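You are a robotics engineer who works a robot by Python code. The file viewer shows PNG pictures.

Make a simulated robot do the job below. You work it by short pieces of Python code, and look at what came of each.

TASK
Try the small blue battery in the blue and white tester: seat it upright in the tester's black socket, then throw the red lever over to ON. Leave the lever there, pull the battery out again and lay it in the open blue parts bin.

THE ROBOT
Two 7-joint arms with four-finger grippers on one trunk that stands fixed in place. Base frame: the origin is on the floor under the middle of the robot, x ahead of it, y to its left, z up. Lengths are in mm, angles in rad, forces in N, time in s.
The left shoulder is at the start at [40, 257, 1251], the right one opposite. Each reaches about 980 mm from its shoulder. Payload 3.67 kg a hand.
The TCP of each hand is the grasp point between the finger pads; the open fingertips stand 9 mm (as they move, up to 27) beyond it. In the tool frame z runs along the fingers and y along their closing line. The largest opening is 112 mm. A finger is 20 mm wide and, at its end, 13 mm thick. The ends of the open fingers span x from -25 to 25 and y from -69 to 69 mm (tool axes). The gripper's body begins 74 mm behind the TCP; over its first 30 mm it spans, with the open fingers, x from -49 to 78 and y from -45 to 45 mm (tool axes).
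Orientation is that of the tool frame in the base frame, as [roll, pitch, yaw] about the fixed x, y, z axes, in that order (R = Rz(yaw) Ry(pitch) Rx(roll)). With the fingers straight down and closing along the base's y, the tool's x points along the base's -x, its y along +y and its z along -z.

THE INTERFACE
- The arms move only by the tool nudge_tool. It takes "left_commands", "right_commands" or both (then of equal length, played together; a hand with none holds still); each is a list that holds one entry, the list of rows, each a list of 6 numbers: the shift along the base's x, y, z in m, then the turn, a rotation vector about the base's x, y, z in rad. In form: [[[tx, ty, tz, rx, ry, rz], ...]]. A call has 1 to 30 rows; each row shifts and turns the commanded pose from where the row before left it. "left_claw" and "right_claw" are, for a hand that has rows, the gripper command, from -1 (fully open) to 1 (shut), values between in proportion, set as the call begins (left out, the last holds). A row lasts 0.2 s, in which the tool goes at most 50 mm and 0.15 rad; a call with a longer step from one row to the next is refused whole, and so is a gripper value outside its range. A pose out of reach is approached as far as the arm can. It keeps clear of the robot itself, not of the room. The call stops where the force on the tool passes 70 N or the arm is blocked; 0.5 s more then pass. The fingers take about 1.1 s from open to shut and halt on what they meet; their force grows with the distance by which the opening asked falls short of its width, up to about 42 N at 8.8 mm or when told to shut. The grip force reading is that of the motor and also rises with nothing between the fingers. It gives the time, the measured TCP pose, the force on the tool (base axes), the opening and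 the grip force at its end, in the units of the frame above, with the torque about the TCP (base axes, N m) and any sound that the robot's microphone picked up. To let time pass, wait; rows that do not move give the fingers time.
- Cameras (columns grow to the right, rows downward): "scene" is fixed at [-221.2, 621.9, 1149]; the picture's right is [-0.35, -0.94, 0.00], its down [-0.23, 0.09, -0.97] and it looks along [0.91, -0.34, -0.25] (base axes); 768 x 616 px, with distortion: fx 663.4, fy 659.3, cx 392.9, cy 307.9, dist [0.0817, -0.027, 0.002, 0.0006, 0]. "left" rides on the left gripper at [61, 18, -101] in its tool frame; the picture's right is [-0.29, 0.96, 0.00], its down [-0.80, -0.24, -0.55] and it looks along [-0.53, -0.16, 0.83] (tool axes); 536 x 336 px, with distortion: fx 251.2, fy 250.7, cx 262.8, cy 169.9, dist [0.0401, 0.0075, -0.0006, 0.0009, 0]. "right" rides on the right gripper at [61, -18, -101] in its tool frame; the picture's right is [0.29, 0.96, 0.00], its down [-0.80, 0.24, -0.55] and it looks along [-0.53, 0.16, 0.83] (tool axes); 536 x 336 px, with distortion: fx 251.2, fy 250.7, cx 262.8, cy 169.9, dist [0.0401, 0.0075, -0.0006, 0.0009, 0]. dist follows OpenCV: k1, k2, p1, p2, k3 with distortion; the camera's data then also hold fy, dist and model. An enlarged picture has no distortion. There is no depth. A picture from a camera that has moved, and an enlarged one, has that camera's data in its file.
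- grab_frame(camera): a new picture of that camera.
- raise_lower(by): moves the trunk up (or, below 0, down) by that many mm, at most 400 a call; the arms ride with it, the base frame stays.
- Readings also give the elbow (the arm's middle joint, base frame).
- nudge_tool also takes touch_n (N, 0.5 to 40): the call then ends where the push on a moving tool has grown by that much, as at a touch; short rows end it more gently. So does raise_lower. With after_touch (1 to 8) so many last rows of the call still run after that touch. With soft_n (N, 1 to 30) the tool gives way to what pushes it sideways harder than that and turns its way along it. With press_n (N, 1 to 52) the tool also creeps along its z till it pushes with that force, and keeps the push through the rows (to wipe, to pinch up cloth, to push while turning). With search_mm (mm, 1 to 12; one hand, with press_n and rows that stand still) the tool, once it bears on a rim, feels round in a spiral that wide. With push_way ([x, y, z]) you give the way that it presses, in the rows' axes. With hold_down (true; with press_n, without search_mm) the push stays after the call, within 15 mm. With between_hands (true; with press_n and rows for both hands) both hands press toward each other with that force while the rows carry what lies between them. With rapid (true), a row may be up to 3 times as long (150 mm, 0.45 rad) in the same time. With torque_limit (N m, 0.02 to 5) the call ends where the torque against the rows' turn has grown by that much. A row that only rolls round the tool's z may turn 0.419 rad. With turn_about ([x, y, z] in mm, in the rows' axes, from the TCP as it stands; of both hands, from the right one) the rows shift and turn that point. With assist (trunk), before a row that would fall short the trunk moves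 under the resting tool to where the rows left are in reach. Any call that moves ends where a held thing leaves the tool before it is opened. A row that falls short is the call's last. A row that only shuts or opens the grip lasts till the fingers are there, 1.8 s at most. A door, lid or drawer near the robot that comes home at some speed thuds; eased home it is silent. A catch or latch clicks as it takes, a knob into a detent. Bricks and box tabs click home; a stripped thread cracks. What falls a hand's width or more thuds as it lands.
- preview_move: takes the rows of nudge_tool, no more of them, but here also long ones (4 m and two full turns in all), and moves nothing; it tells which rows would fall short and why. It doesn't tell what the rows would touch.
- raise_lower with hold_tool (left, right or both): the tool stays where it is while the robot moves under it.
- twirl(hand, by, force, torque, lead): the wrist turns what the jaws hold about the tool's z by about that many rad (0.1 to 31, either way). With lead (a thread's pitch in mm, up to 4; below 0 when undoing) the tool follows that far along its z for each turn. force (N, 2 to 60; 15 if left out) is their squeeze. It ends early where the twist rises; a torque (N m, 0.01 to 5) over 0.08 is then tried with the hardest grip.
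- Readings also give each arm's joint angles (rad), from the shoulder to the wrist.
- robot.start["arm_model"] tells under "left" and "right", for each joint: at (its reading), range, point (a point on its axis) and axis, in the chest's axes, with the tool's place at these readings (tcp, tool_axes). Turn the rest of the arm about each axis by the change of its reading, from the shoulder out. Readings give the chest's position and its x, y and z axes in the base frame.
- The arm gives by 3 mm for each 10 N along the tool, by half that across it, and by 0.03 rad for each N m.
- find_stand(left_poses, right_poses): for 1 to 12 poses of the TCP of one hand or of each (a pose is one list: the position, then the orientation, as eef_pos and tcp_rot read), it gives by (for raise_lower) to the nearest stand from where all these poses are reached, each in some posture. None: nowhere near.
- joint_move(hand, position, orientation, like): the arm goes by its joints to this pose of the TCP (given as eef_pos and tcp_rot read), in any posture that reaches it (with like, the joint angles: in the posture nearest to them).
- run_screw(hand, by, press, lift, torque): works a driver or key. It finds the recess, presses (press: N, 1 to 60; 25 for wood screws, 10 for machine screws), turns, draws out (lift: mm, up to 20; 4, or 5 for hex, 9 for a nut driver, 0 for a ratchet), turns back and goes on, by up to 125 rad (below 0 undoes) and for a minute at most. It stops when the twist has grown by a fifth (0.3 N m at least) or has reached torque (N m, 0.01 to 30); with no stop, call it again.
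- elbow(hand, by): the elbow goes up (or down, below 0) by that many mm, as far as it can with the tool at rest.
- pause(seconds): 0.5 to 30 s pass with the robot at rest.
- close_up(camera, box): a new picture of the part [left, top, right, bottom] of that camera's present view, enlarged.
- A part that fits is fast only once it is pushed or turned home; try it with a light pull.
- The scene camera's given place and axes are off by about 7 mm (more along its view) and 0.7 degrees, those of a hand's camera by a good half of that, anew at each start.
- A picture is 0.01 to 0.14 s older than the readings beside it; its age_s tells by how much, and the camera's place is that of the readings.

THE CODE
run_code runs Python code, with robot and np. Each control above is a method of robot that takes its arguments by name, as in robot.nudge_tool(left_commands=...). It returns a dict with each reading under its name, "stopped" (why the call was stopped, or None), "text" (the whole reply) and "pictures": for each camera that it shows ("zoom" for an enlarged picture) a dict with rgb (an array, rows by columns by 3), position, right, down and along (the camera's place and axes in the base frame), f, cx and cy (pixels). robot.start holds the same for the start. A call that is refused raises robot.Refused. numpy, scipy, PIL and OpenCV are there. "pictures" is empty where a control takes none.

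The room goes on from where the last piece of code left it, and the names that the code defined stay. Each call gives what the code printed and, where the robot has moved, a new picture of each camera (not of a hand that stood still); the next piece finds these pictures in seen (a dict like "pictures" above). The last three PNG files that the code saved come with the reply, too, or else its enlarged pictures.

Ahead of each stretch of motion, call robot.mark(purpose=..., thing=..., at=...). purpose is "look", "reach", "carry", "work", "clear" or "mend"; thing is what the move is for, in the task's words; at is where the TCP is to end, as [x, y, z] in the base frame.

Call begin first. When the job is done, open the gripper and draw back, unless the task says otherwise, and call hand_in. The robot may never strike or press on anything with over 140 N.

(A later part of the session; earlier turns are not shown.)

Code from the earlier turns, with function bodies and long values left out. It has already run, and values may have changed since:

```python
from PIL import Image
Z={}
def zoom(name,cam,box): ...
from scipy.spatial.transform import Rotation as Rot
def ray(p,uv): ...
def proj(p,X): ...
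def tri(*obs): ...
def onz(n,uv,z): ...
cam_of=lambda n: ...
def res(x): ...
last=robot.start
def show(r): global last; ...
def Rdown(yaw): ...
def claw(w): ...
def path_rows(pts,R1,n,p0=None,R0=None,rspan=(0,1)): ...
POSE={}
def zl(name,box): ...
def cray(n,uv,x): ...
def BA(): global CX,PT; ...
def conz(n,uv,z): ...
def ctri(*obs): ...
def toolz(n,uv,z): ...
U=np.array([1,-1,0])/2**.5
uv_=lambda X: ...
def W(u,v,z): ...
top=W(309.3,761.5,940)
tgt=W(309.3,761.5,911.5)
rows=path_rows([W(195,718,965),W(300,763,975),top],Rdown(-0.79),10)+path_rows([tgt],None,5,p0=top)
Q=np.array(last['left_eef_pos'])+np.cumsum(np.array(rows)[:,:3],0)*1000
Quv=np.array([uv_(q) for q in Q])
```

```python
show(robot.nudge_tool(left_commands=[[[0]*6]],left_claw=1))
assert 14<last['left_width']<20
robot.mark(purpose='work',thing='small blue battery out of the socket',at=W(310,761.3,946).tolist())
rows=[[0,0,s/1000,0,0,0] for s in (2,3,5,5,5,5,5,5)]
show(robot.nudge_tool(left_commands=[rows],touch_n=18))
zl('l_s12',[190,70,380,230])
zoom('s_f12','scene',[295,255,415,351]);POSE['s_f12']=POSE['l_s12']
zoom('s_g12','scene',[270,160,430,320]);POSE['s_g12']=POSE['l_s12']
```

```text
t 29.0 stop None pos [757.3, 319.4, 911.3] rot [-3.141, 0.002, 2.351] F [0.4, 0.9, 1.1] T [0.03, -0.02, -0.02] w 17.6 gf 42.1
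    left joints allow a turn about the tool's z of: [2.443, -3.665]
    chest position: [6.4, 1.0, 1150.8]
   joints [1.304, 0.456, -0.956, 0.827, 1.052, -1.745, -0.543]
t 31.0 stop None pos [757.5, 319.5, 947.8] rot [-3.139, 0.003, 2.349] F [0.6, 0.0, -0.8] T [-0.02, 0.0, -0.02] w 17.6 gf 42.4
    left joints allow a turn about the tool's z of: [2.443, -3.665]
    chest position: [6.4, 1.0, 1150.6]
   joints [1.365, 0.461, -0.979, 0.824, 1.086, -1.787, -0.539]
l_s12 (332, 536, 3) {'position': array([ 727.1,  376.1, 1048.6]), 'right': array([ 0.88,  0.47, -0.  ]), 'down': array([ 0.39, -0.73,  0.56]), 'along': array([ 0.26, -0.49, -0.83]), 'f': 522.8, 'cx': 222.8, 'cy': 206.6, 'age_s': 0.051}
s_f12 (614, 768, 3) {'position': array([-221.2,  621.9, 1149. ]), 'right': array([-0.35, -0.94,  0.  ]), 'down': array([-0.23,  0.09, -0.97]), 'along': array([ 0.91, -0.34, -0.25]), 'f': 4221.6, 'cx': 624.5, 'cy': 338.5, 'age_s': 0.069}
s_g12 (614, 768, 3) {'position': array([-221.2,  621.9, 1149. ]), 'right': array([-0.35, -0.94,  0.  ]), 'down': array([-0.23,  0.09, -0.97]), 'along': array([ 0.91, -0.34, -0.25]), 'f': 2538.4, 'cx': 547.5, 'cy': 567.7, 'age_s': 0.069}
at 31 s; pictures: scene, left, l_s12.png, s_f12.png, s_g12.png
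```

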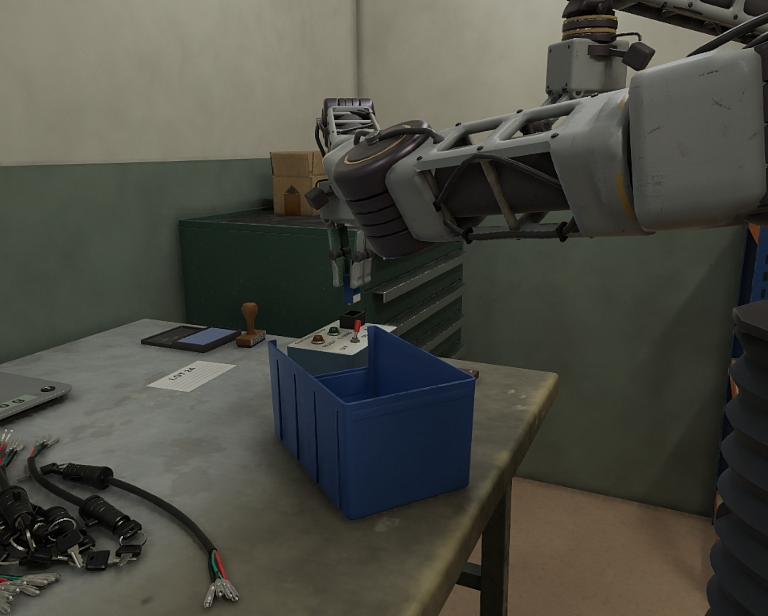

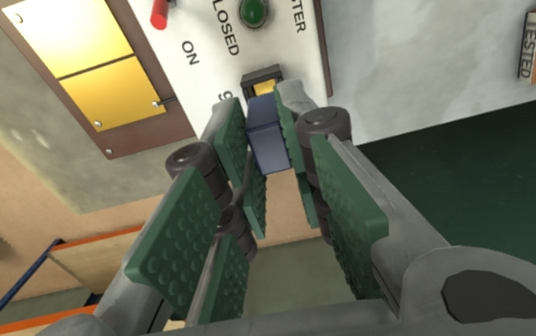

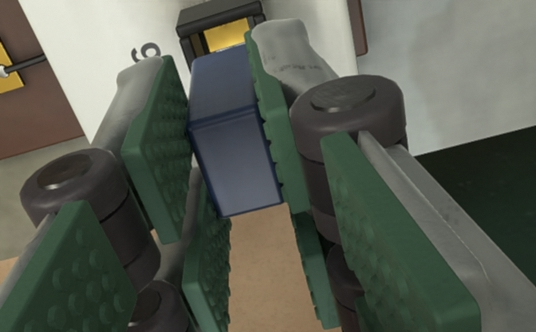

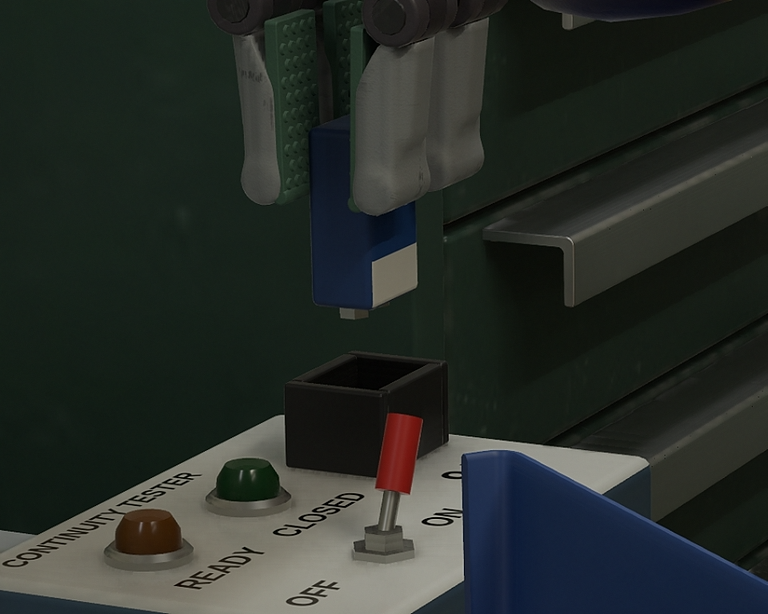

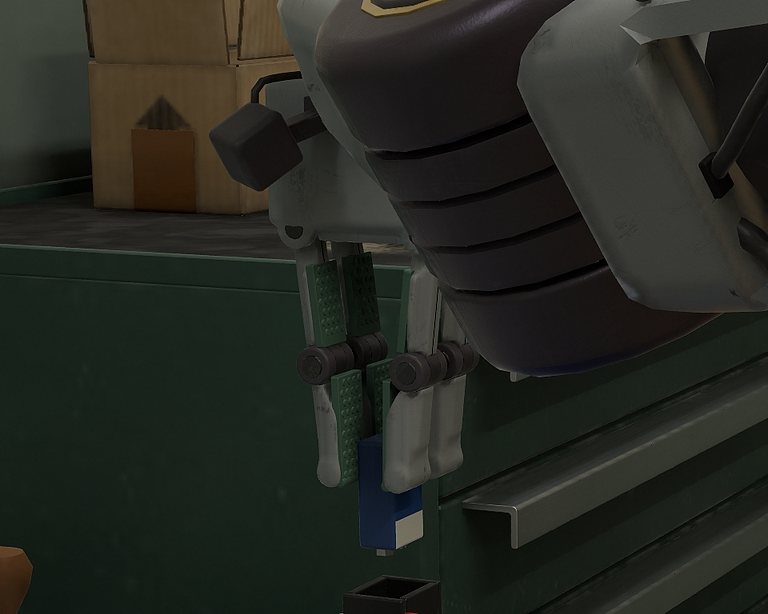

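```python
NL,NR,FR,FL=[PT[k] for k in ('binNL','binNR','binFR','binFL')]
BC=(NL+NR+FR+FL)/4;A=(FL+FR-NL-NR)/2;print(BC,np.linalg.norm(A),np.linalg.norm(NL-NR));A[2]=0;A/=np.linalg.norm(A);Bv=np.cross([0,0,1],A)
yawb=np.arctan2(A[1],A[0]);print(np.degrees(yawb))
def WB(a,b,z): q=BC+A*a+Bv*b;q[2]=z;return q
ab_=lambda X:np.array([(X-BC)@A,(X-BC)@Bv,X[2]])
RB=Rot.from_rotvec(-Bv*np.radians(38))*Rdown(yawb)
place=WB(45,0,839);hov=WB(45,0,975)
for nm,q in dict(cam1=[87,18,-112],cam2=[70,18,-130],cam3=[74,18,-92],body=[49,45,-135],body2=[49,45,-74],bodyup=[-49,45,-74],foot=[13,0,50.5],term=[10,0,53.5],front=[-13,0,50.5],fing=[25,0,23],fing2=[-25,0,23],wrist=[0,0,-221]).items():print(nm,ab_(place+RB.apply(q)))
p=np.array(last['left_eef_pos'])
rows=path_rows([p+[-10,3,65],WB(90,-5,1015),hov],RB,16,rspan=(0.1,1))
Q=p+np.cumsum(np.array(rows)[:,:3],0)*1000;print(Q)
print(robot.preview_move(left_commands=[rows+[[0,0,-0.047,0,0,0]]*3])['text'])
```

```text
[447.03 405.28 909.87] 230.24305664412887 147.6985456715045
7.231996719493074
cam1 [-92.51  18.   873.69]
cam2 [-90.2   18.   898.35]
cam3 [-69.95  18.   865.94]
body [-76.73  45.   915.21]
body2 [-39.17  45.   867.15]
bodyup [ 38.05  45.   927.48]
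foot [ 65.85  -0.   791.2 ]
term [ 70.06  -0.   790.68]
front [ 86.34  -0.   807.21]
fing [ 39.46  -0.   805.48]
fing2 [ 78.86  -0.   836.27]
wrist [ -91.06   -0.   1013.15]
[[ 756.8   319.73  951.14]
 [ 752.99  321.18  959.88]
 [ 743.4   324.99  970.73]
 [ 727.9   331.22  980.71]
 [ 707.85  339.26  988.78]
 [ 684.58  348.5   994.8 ]
 [ 659.21  358.41  998.85]
 [ 632.73  368.53 1001.06]
 [ 606.08  378.42 1001.51]
 [ 580.15  387.64 1000.31]
 [ 555.88  395.78  997.56]
 [ 534.18  402.44  993.41]
 [ 516.05  407.25  988.11]
 [ 502.49  409.99  982.26]
 [ 494.33  410.89  977.16]
 [ 491.67  410.94  975.  ]]
every row is in reach
at 31 s; pictures: scene
```

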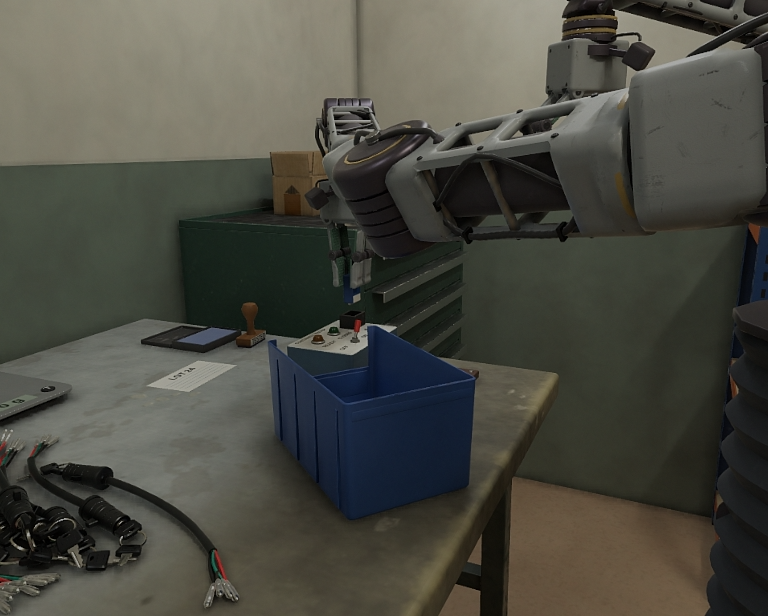

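```python
robot.mark(purpose='carry',thing='small blue battery to the blue parts bin',at=place.tolist())
show(robot.nudge_tool(left_commands=[rows]))
print(ab_(np.array(last['left_eef_pos'])),last['left_elbow'])
zl('l_13',[0,0,536,336])
```

```text
t 34.5 stop None pos [490.4, 410.7, 975.1] rot [3.141, 0.657, -3.004] F [0.1, 0.7, -0.5] T [0.01, -0.02, -0.01] w 17.6 gf 41.8
    left joints allow a turn about the tool's z of: [4.538, -1.92]
    chest position: [4.6, 1.8, 1149.2]
   joints [0.651, 1.822, -0.709, 2.388, 1.124, -0.972, 1.002]
[ 43.71  -0.08 975.1 ] [20.0, 601.5, 1218.8]
l_13 (332, 536, 3) {'position': array([ 377.3,  413.1, 1017.1]), 'right': array([0.1 , 0.98, 0.17]), 'down': array([ 0.32, -0.2 ,  0.93]), 'along': array([ 0.94, -0.03, -0.34]), 'f': 252.2, 'cx': 264.0, 'cy': 167.4, 'age_s': 0.053}
at 35 s; pictures: scene, left, l_13.png
```

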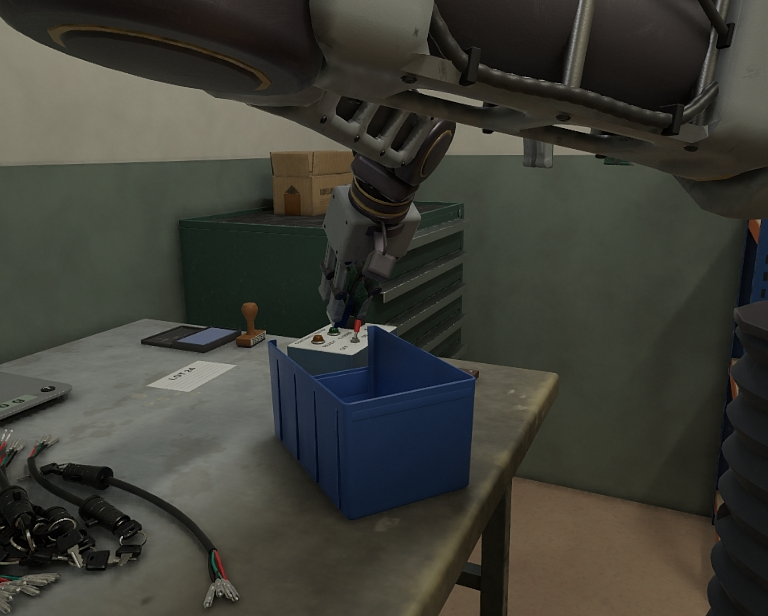

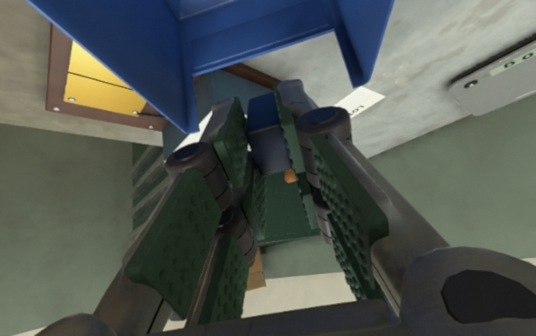

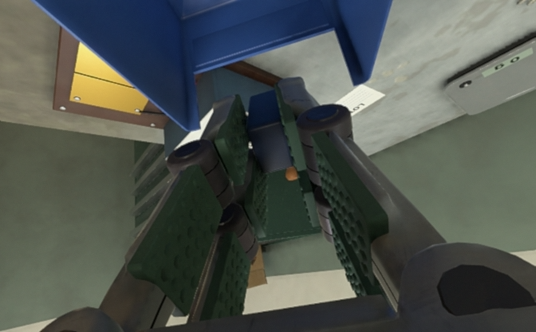

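```python
for uv in [(191,40),(300,2),(182,17)]:print('floor edge',ab_(conz('l_13',uv,790)))
for uv in [(190,132),(367,83)]:print('posts',ab_(conz('l_13',uv,910)))
X,e=ctri(('l_13',(195,73)),('s_bin',(365,158)));print('front wall top',ab_(X),e)
zoom('s_13','scene',[270,170,490,420])
zoom('r_13','right',[330,0,536,190])
p=np.array(last['left_eef_pos']);R=Rot.from_euler('xyz',last['left_tcp_rot'])
for nm,q in dict(cam1=[87,18,-112],cam2=[70,18,-130],cam3=[74,18,-92],foot=[13,0,50.5]).items():print(nm,proj(Z['s_13'],p+R.apply(q)),proj(Z['r_13'],p+R.apply(q)))
```

```text
floor edge [130.24 -71.37 790.  ]
floor edge [128.82  46.81 790.  ]
floor edge [103.2  -66.49 790.  ]
posts [110.84 -72.31 910.  ]
posts [110.94  72.49 910.  ]
front wall top [106.55 -59.42 856.92] [1.16 1.16]
s_13 (614, 768, 3) {'position': array([-221.2,  621.9, 1149. ]), 'right': array([-0.35, -0.94,  0.  ]), 'down': array([-0.23,  0.09, -0.97]), 'along': array([ 0.91, -0.34, -0.25]), 'f': 1624.7, 'cx': 415.3, 'cy': 339.0, 'age_s': 0.104}
r_13 (332, 536, 3) {'position': array([ 438.2,   74.9, 1220.8]), 'right': array([-0.29,  0.96, -0.  ]), 'down': array([0.8 , 0.24, 0.55]), 'along': array([ 0.53,  0.16, -0.83]), 'f': 447.4, 'cx': 53.0, 'cy': 295.9, 'age_s': 0.027}
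cam1 [408.71 295.66] [901.71  41.01]
cam2 [405.63 231.67] [1000.37   53.88]
cam3 [382.   304.03] [814.45  96.45]
foot [287.8  396.29] [457.04 266.3 ]
at 35 s; pictures: s_13.png, r_13.png
```

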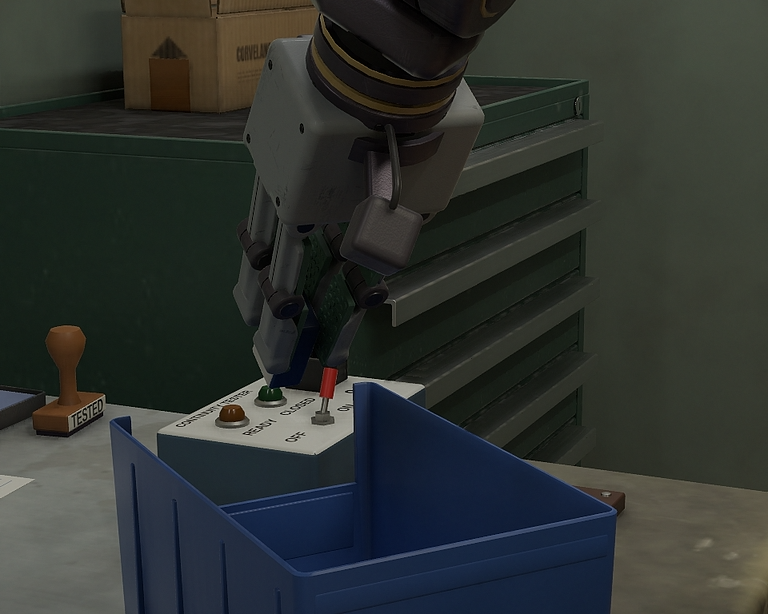

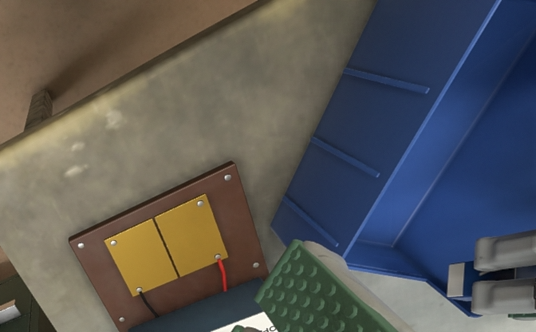

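```python
show(robot.nudge_tool(left_commands=[path_rows([WB(47,0,885)],RB,6)]))
rows=[[0,0,-0.005,0,0,0]]*7+[[0,0,-0.002,0,0,0]]*10
show(robot.nudge_tool(left_commands=[rows],touch_n=2.5))
print(ab_(np.array(last['left_eef_pos'])),last['left_elbow'])
zl('l_14',[150,20,400,200])
zoom('s_14','scene',[260,270,490,470])
```

```text
t 36.1 stop None pos [493.5, 410.0, 883.6] rot [3.141, 0.664, -3.016] F [-0.2, -0.2, -0.4] T [0.02, 0.01, -0.02] w 17.6 gf 41.9
    left joints allow a turn about the tool's z of: [5.411, -1.92]
    chest position: [4.9, 1.9, 1149.2]
   joints [0.531, 1.731, -0.846, 2.347, 0.813, -0.867, 1.143]
t 39.8 stop stopped in row 16 (left hand): the force on the tool changed by as much as was asked; the commanded pose now lies on the row's line, as far along as the tool got pos [494.7, 412.0, 835.0] rot [3.14, 0.663, -3.016] F [0.3, -1.3, 0.0] T [0.01, 0.0, -0.01] w 17.6 gf 41.6
    left joints allow a turn about the tool's z of: [5.585, -1.745]
    chest position: [4.9, 1.9, 1149.2]
    stopped in row 16 (left hand): the force on the tool changed by as much as was asked; the commanded pose now lies on the row's line, as far along as the tool got
   joints [0.473, 1.663, -0.904, 2.297, 0.667, -0.834, 1.204]
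[ 48.14   0.67 835.  ] [55.0, 607.3, 1166.6]
l_14 (332, 536, 3) {'position': array([380.8, 414.6, 878.4]), 'right': array([0.11, 0.98, 0.18]), 'down': array([ 0.31, -0.2 ,  0.93]), 'along': array([ 0.94, -0.04, -0.33]), 'f': 468.3, 'cx': 246.2, 'cy': 275.5, 'age_s': 0.026}
s_14 (614, 768, 3) {'position': array([-221.2,  621.9, 1149. ]), 'right': array([-0.35, -0.94,  0.  ]), 'down': array([-0.23,  0.09, -0.97]), 'along': array([ 0.91, -0.34, -0.25]), 'f': 2035.6, 'cx': 438.6, 'cy': 116.9, 'age_s': 0.111}
at 40 s; pictures: scene, left, l_14.png, s_14.png
```

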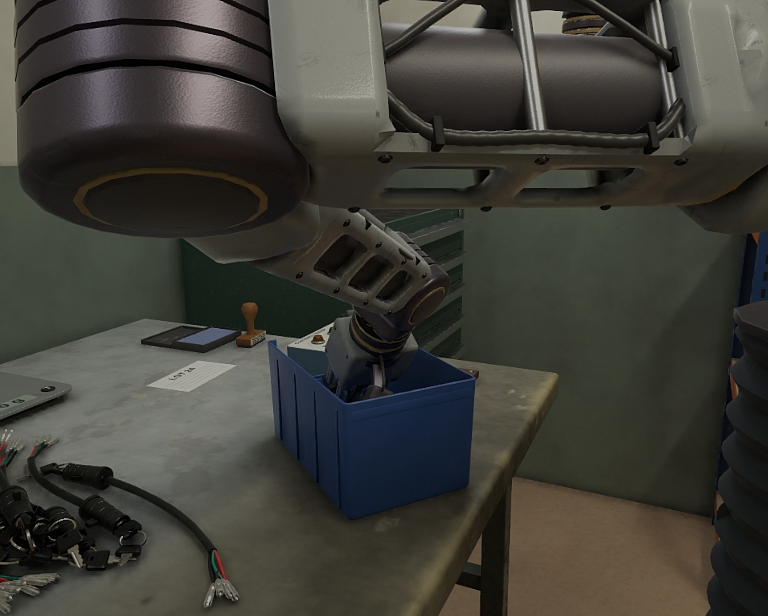

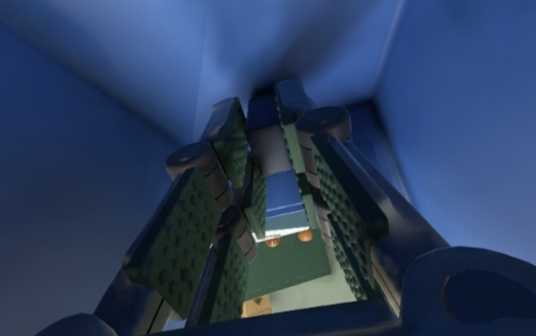

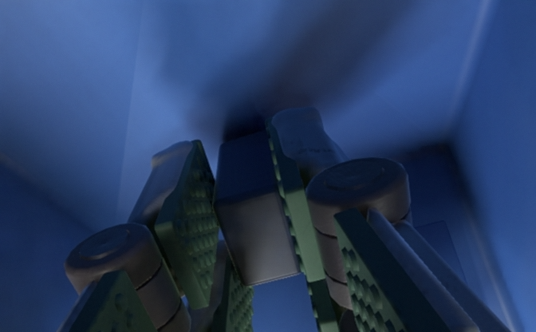

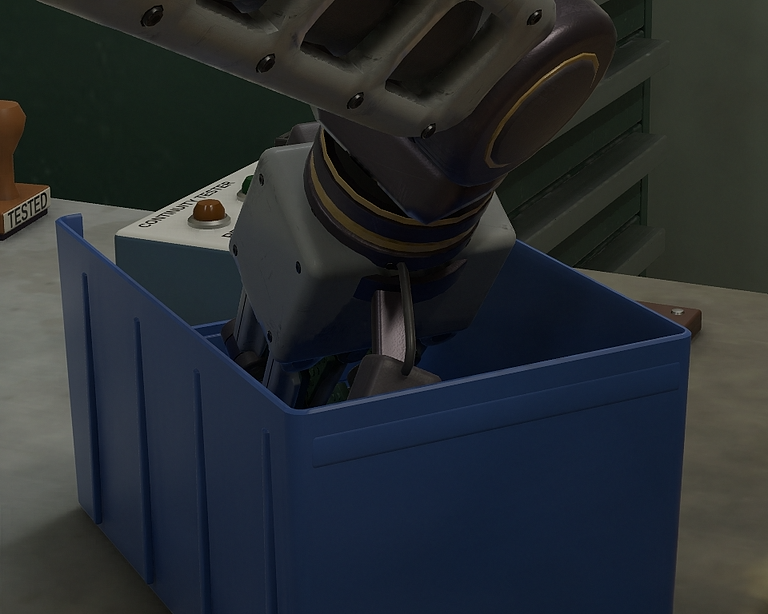

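```python
robot.mark(purpose='clear',thing='small blue battery in the blue parts bin',at=WB(20,0,1040).tolist())
show(robot.nudge_tool(left_commands=[[[0]*6]*2],left_claw=claw(26)))
zl('l_15',[150,0,400,200])
```

```text
t 40.5 stop None pos [494.9, 411.0, 834.8] rot [-3.135, 0.67, -3.021] F [1.0, 0.1, -0.7] T [0.03, -0.02, 0.01] w 25.8 gf 0.1
    left joints allow a turn about the tool's z of: [5.585, -1.745]
    chest position: [4.9, 1.9, 1149.2]
   joints [0.471, 1.672, -0.909, 2.3, 0.658, -0.817, 1.21]
l_15 (332, 536, 3) {'position': array([380.7, 415.4, 877. ]), 'right': array([0.11, 0.98, 0.17]), 'down': array([ 0.31, -0.2 ,  0.93]), 'along': array([ 0.95, -0.05, -0.32]), 'f': 423.2, 'cx': 248.3, 'cy': 280.9, 'age_s': 0.043}
at 41 s; pictures: scene, left, l_15.png
```

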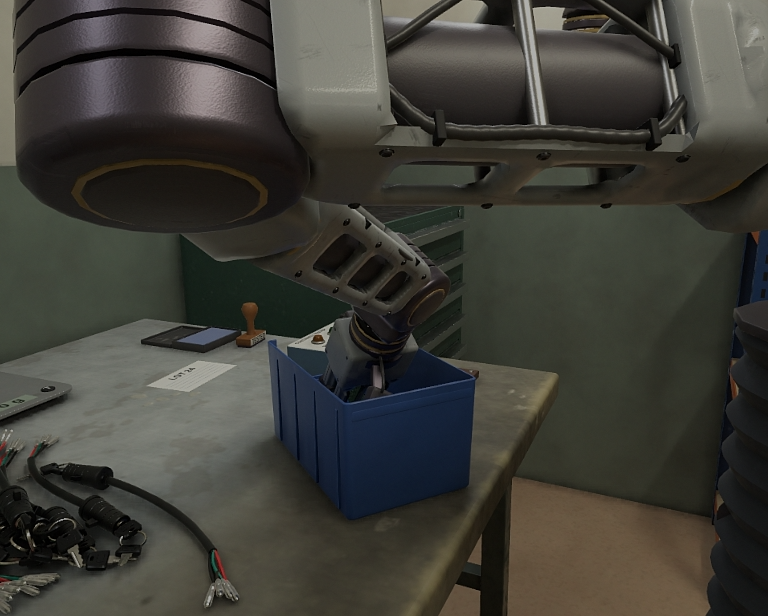

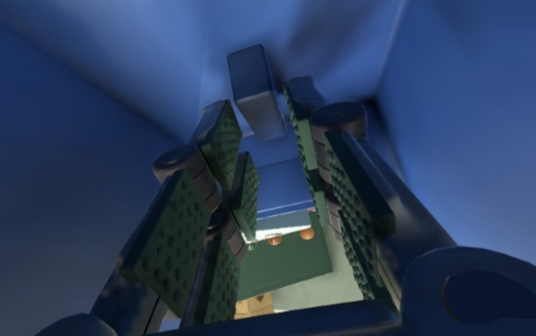

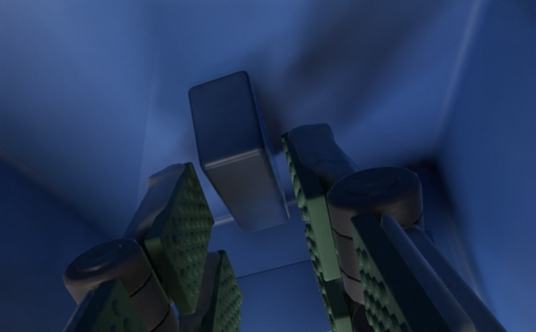

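```python
rows=[[0,0,s/1000,0,0,0] for s in (8,20,30,32,28)]
show(robot.nudge_tool(left_commands=[rows]))
show(robot.nudge_tool(left_commands=[path_rows([WB(45,0,1010),WB(20,0,1040)],Rdown(yawb),8)],left_claw=-1))
zl('l_16',[130,0,400,170])
zoom('s_16','scene',[280,290,410,390])
r=robot.grab_frame(camera='scene');a=r['pictures']['scene']['rgb'].astype(int);b=robot.start['pictures']['scene']['rgb'].astype(int)
Image.fromarray(np.clip(np.abs(a-b)*4,0,255).astype(np.uint8)).save('diff.png')
```

```text
t 42.0 stop None pos [492.9, 412.5, 953.9] rot [-3.135, 0.67, -3.021] F [-1.2, 0.2, 0.4] T [-0.04, 0.0, 0.01] w 25.8 gf 0.1
    left joints allow a turn about the tool's z of: [4.712, -1.92]
    chest position: [4.6, 1.8, 1149.2]
   joints [0.602, 1.826, -0.733, 2.381, 1.056, -0.902, 1.025]
t 44.8 stop None pos [468.5, 406.9, 1040.6] rot [3.135, 0.001, -3.02] F [-1.1, -0.1, -0.1] T [-0.03, 0.01, 0.03] w 112.0 gf 0.1
    left joints allow a turn about the tool's z of: [3.665, -2.269]
    chest position: [4.6, 1.9, 1148.0]
   joints [0.953, 1.304, -0.597, 1.998, 1.571, -1.976, 0.738]
l_16 (332, 536, 3) {'position': array([ 405.7,  416.4, 1140.6]), 'right': array([0.17, 0.99, 0.01]), 'down': array([ 0.82, -0.15,  0.55]), 'along': array([ 0.55, -0.09, -0.83]), 'f': 499.1, 'cx': 264.1, 'cy': 331.4, 'age_s': 0.026}
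s_16 (614, 768, 3) {'position': array([-221.2,  621.9, 1149. ]), 'right': array([-0.35, -0.94,  0.  ]), 'down': array([-0.23,  0.09, -0.97]), 'along': array([ 0.91, -0.34, -0.25]), 'f': 3927.6, 'cx': 666.9, 'cy': 116.4, 'age_s': 0.077}
at 45 s; pictures: scene, left, l_16.png, s_16.png, diff.png
```

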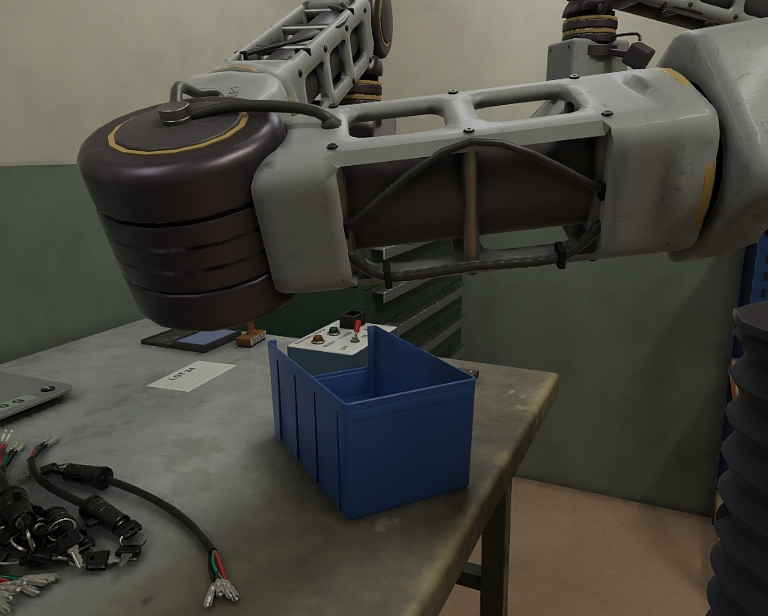

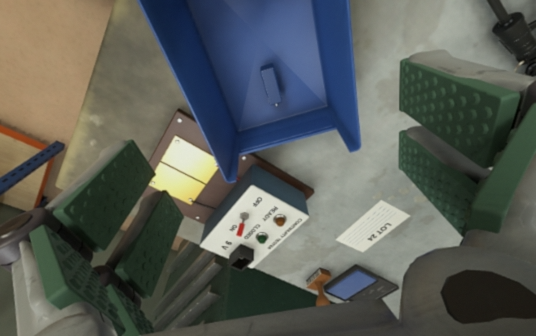

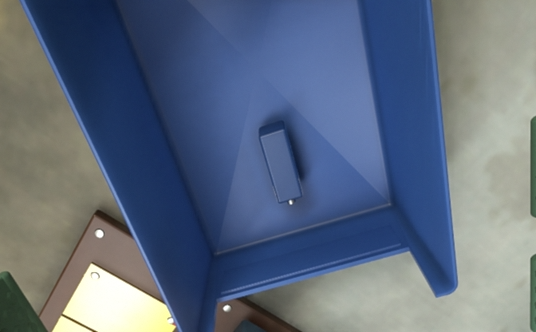

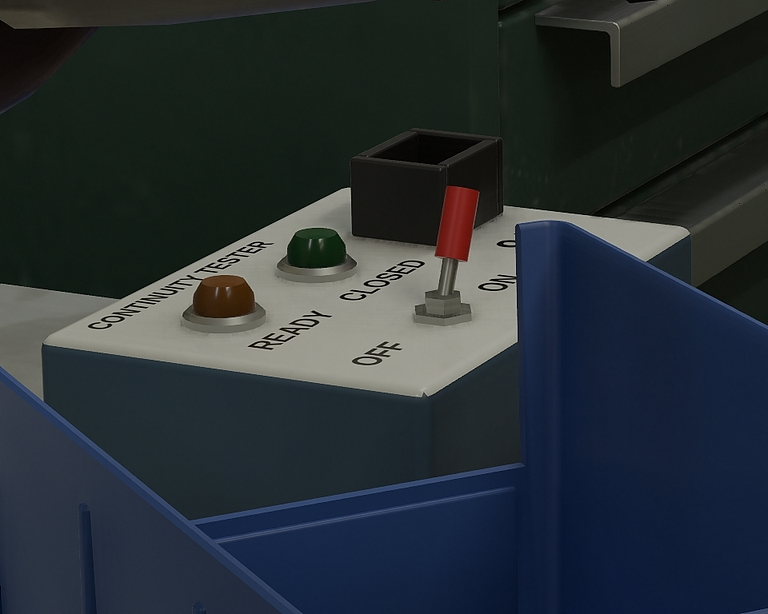

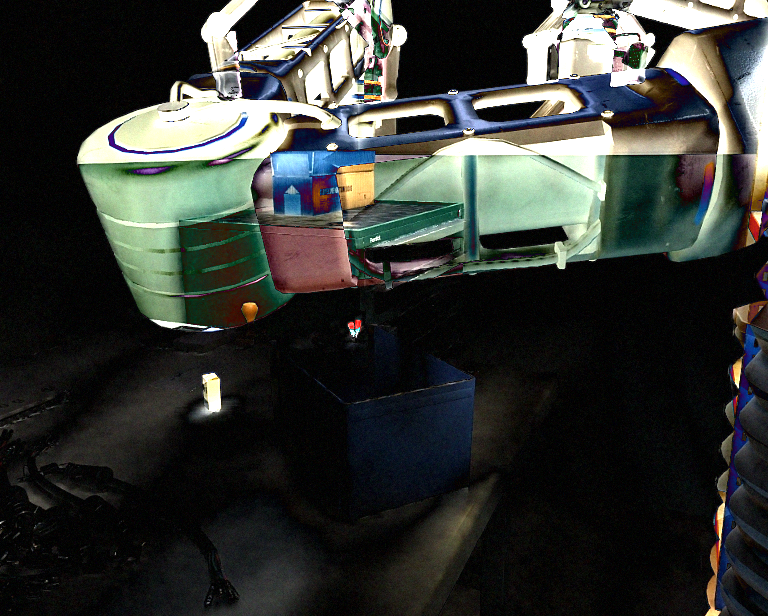

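Request:
hand_in()

```text
Handed in.
```

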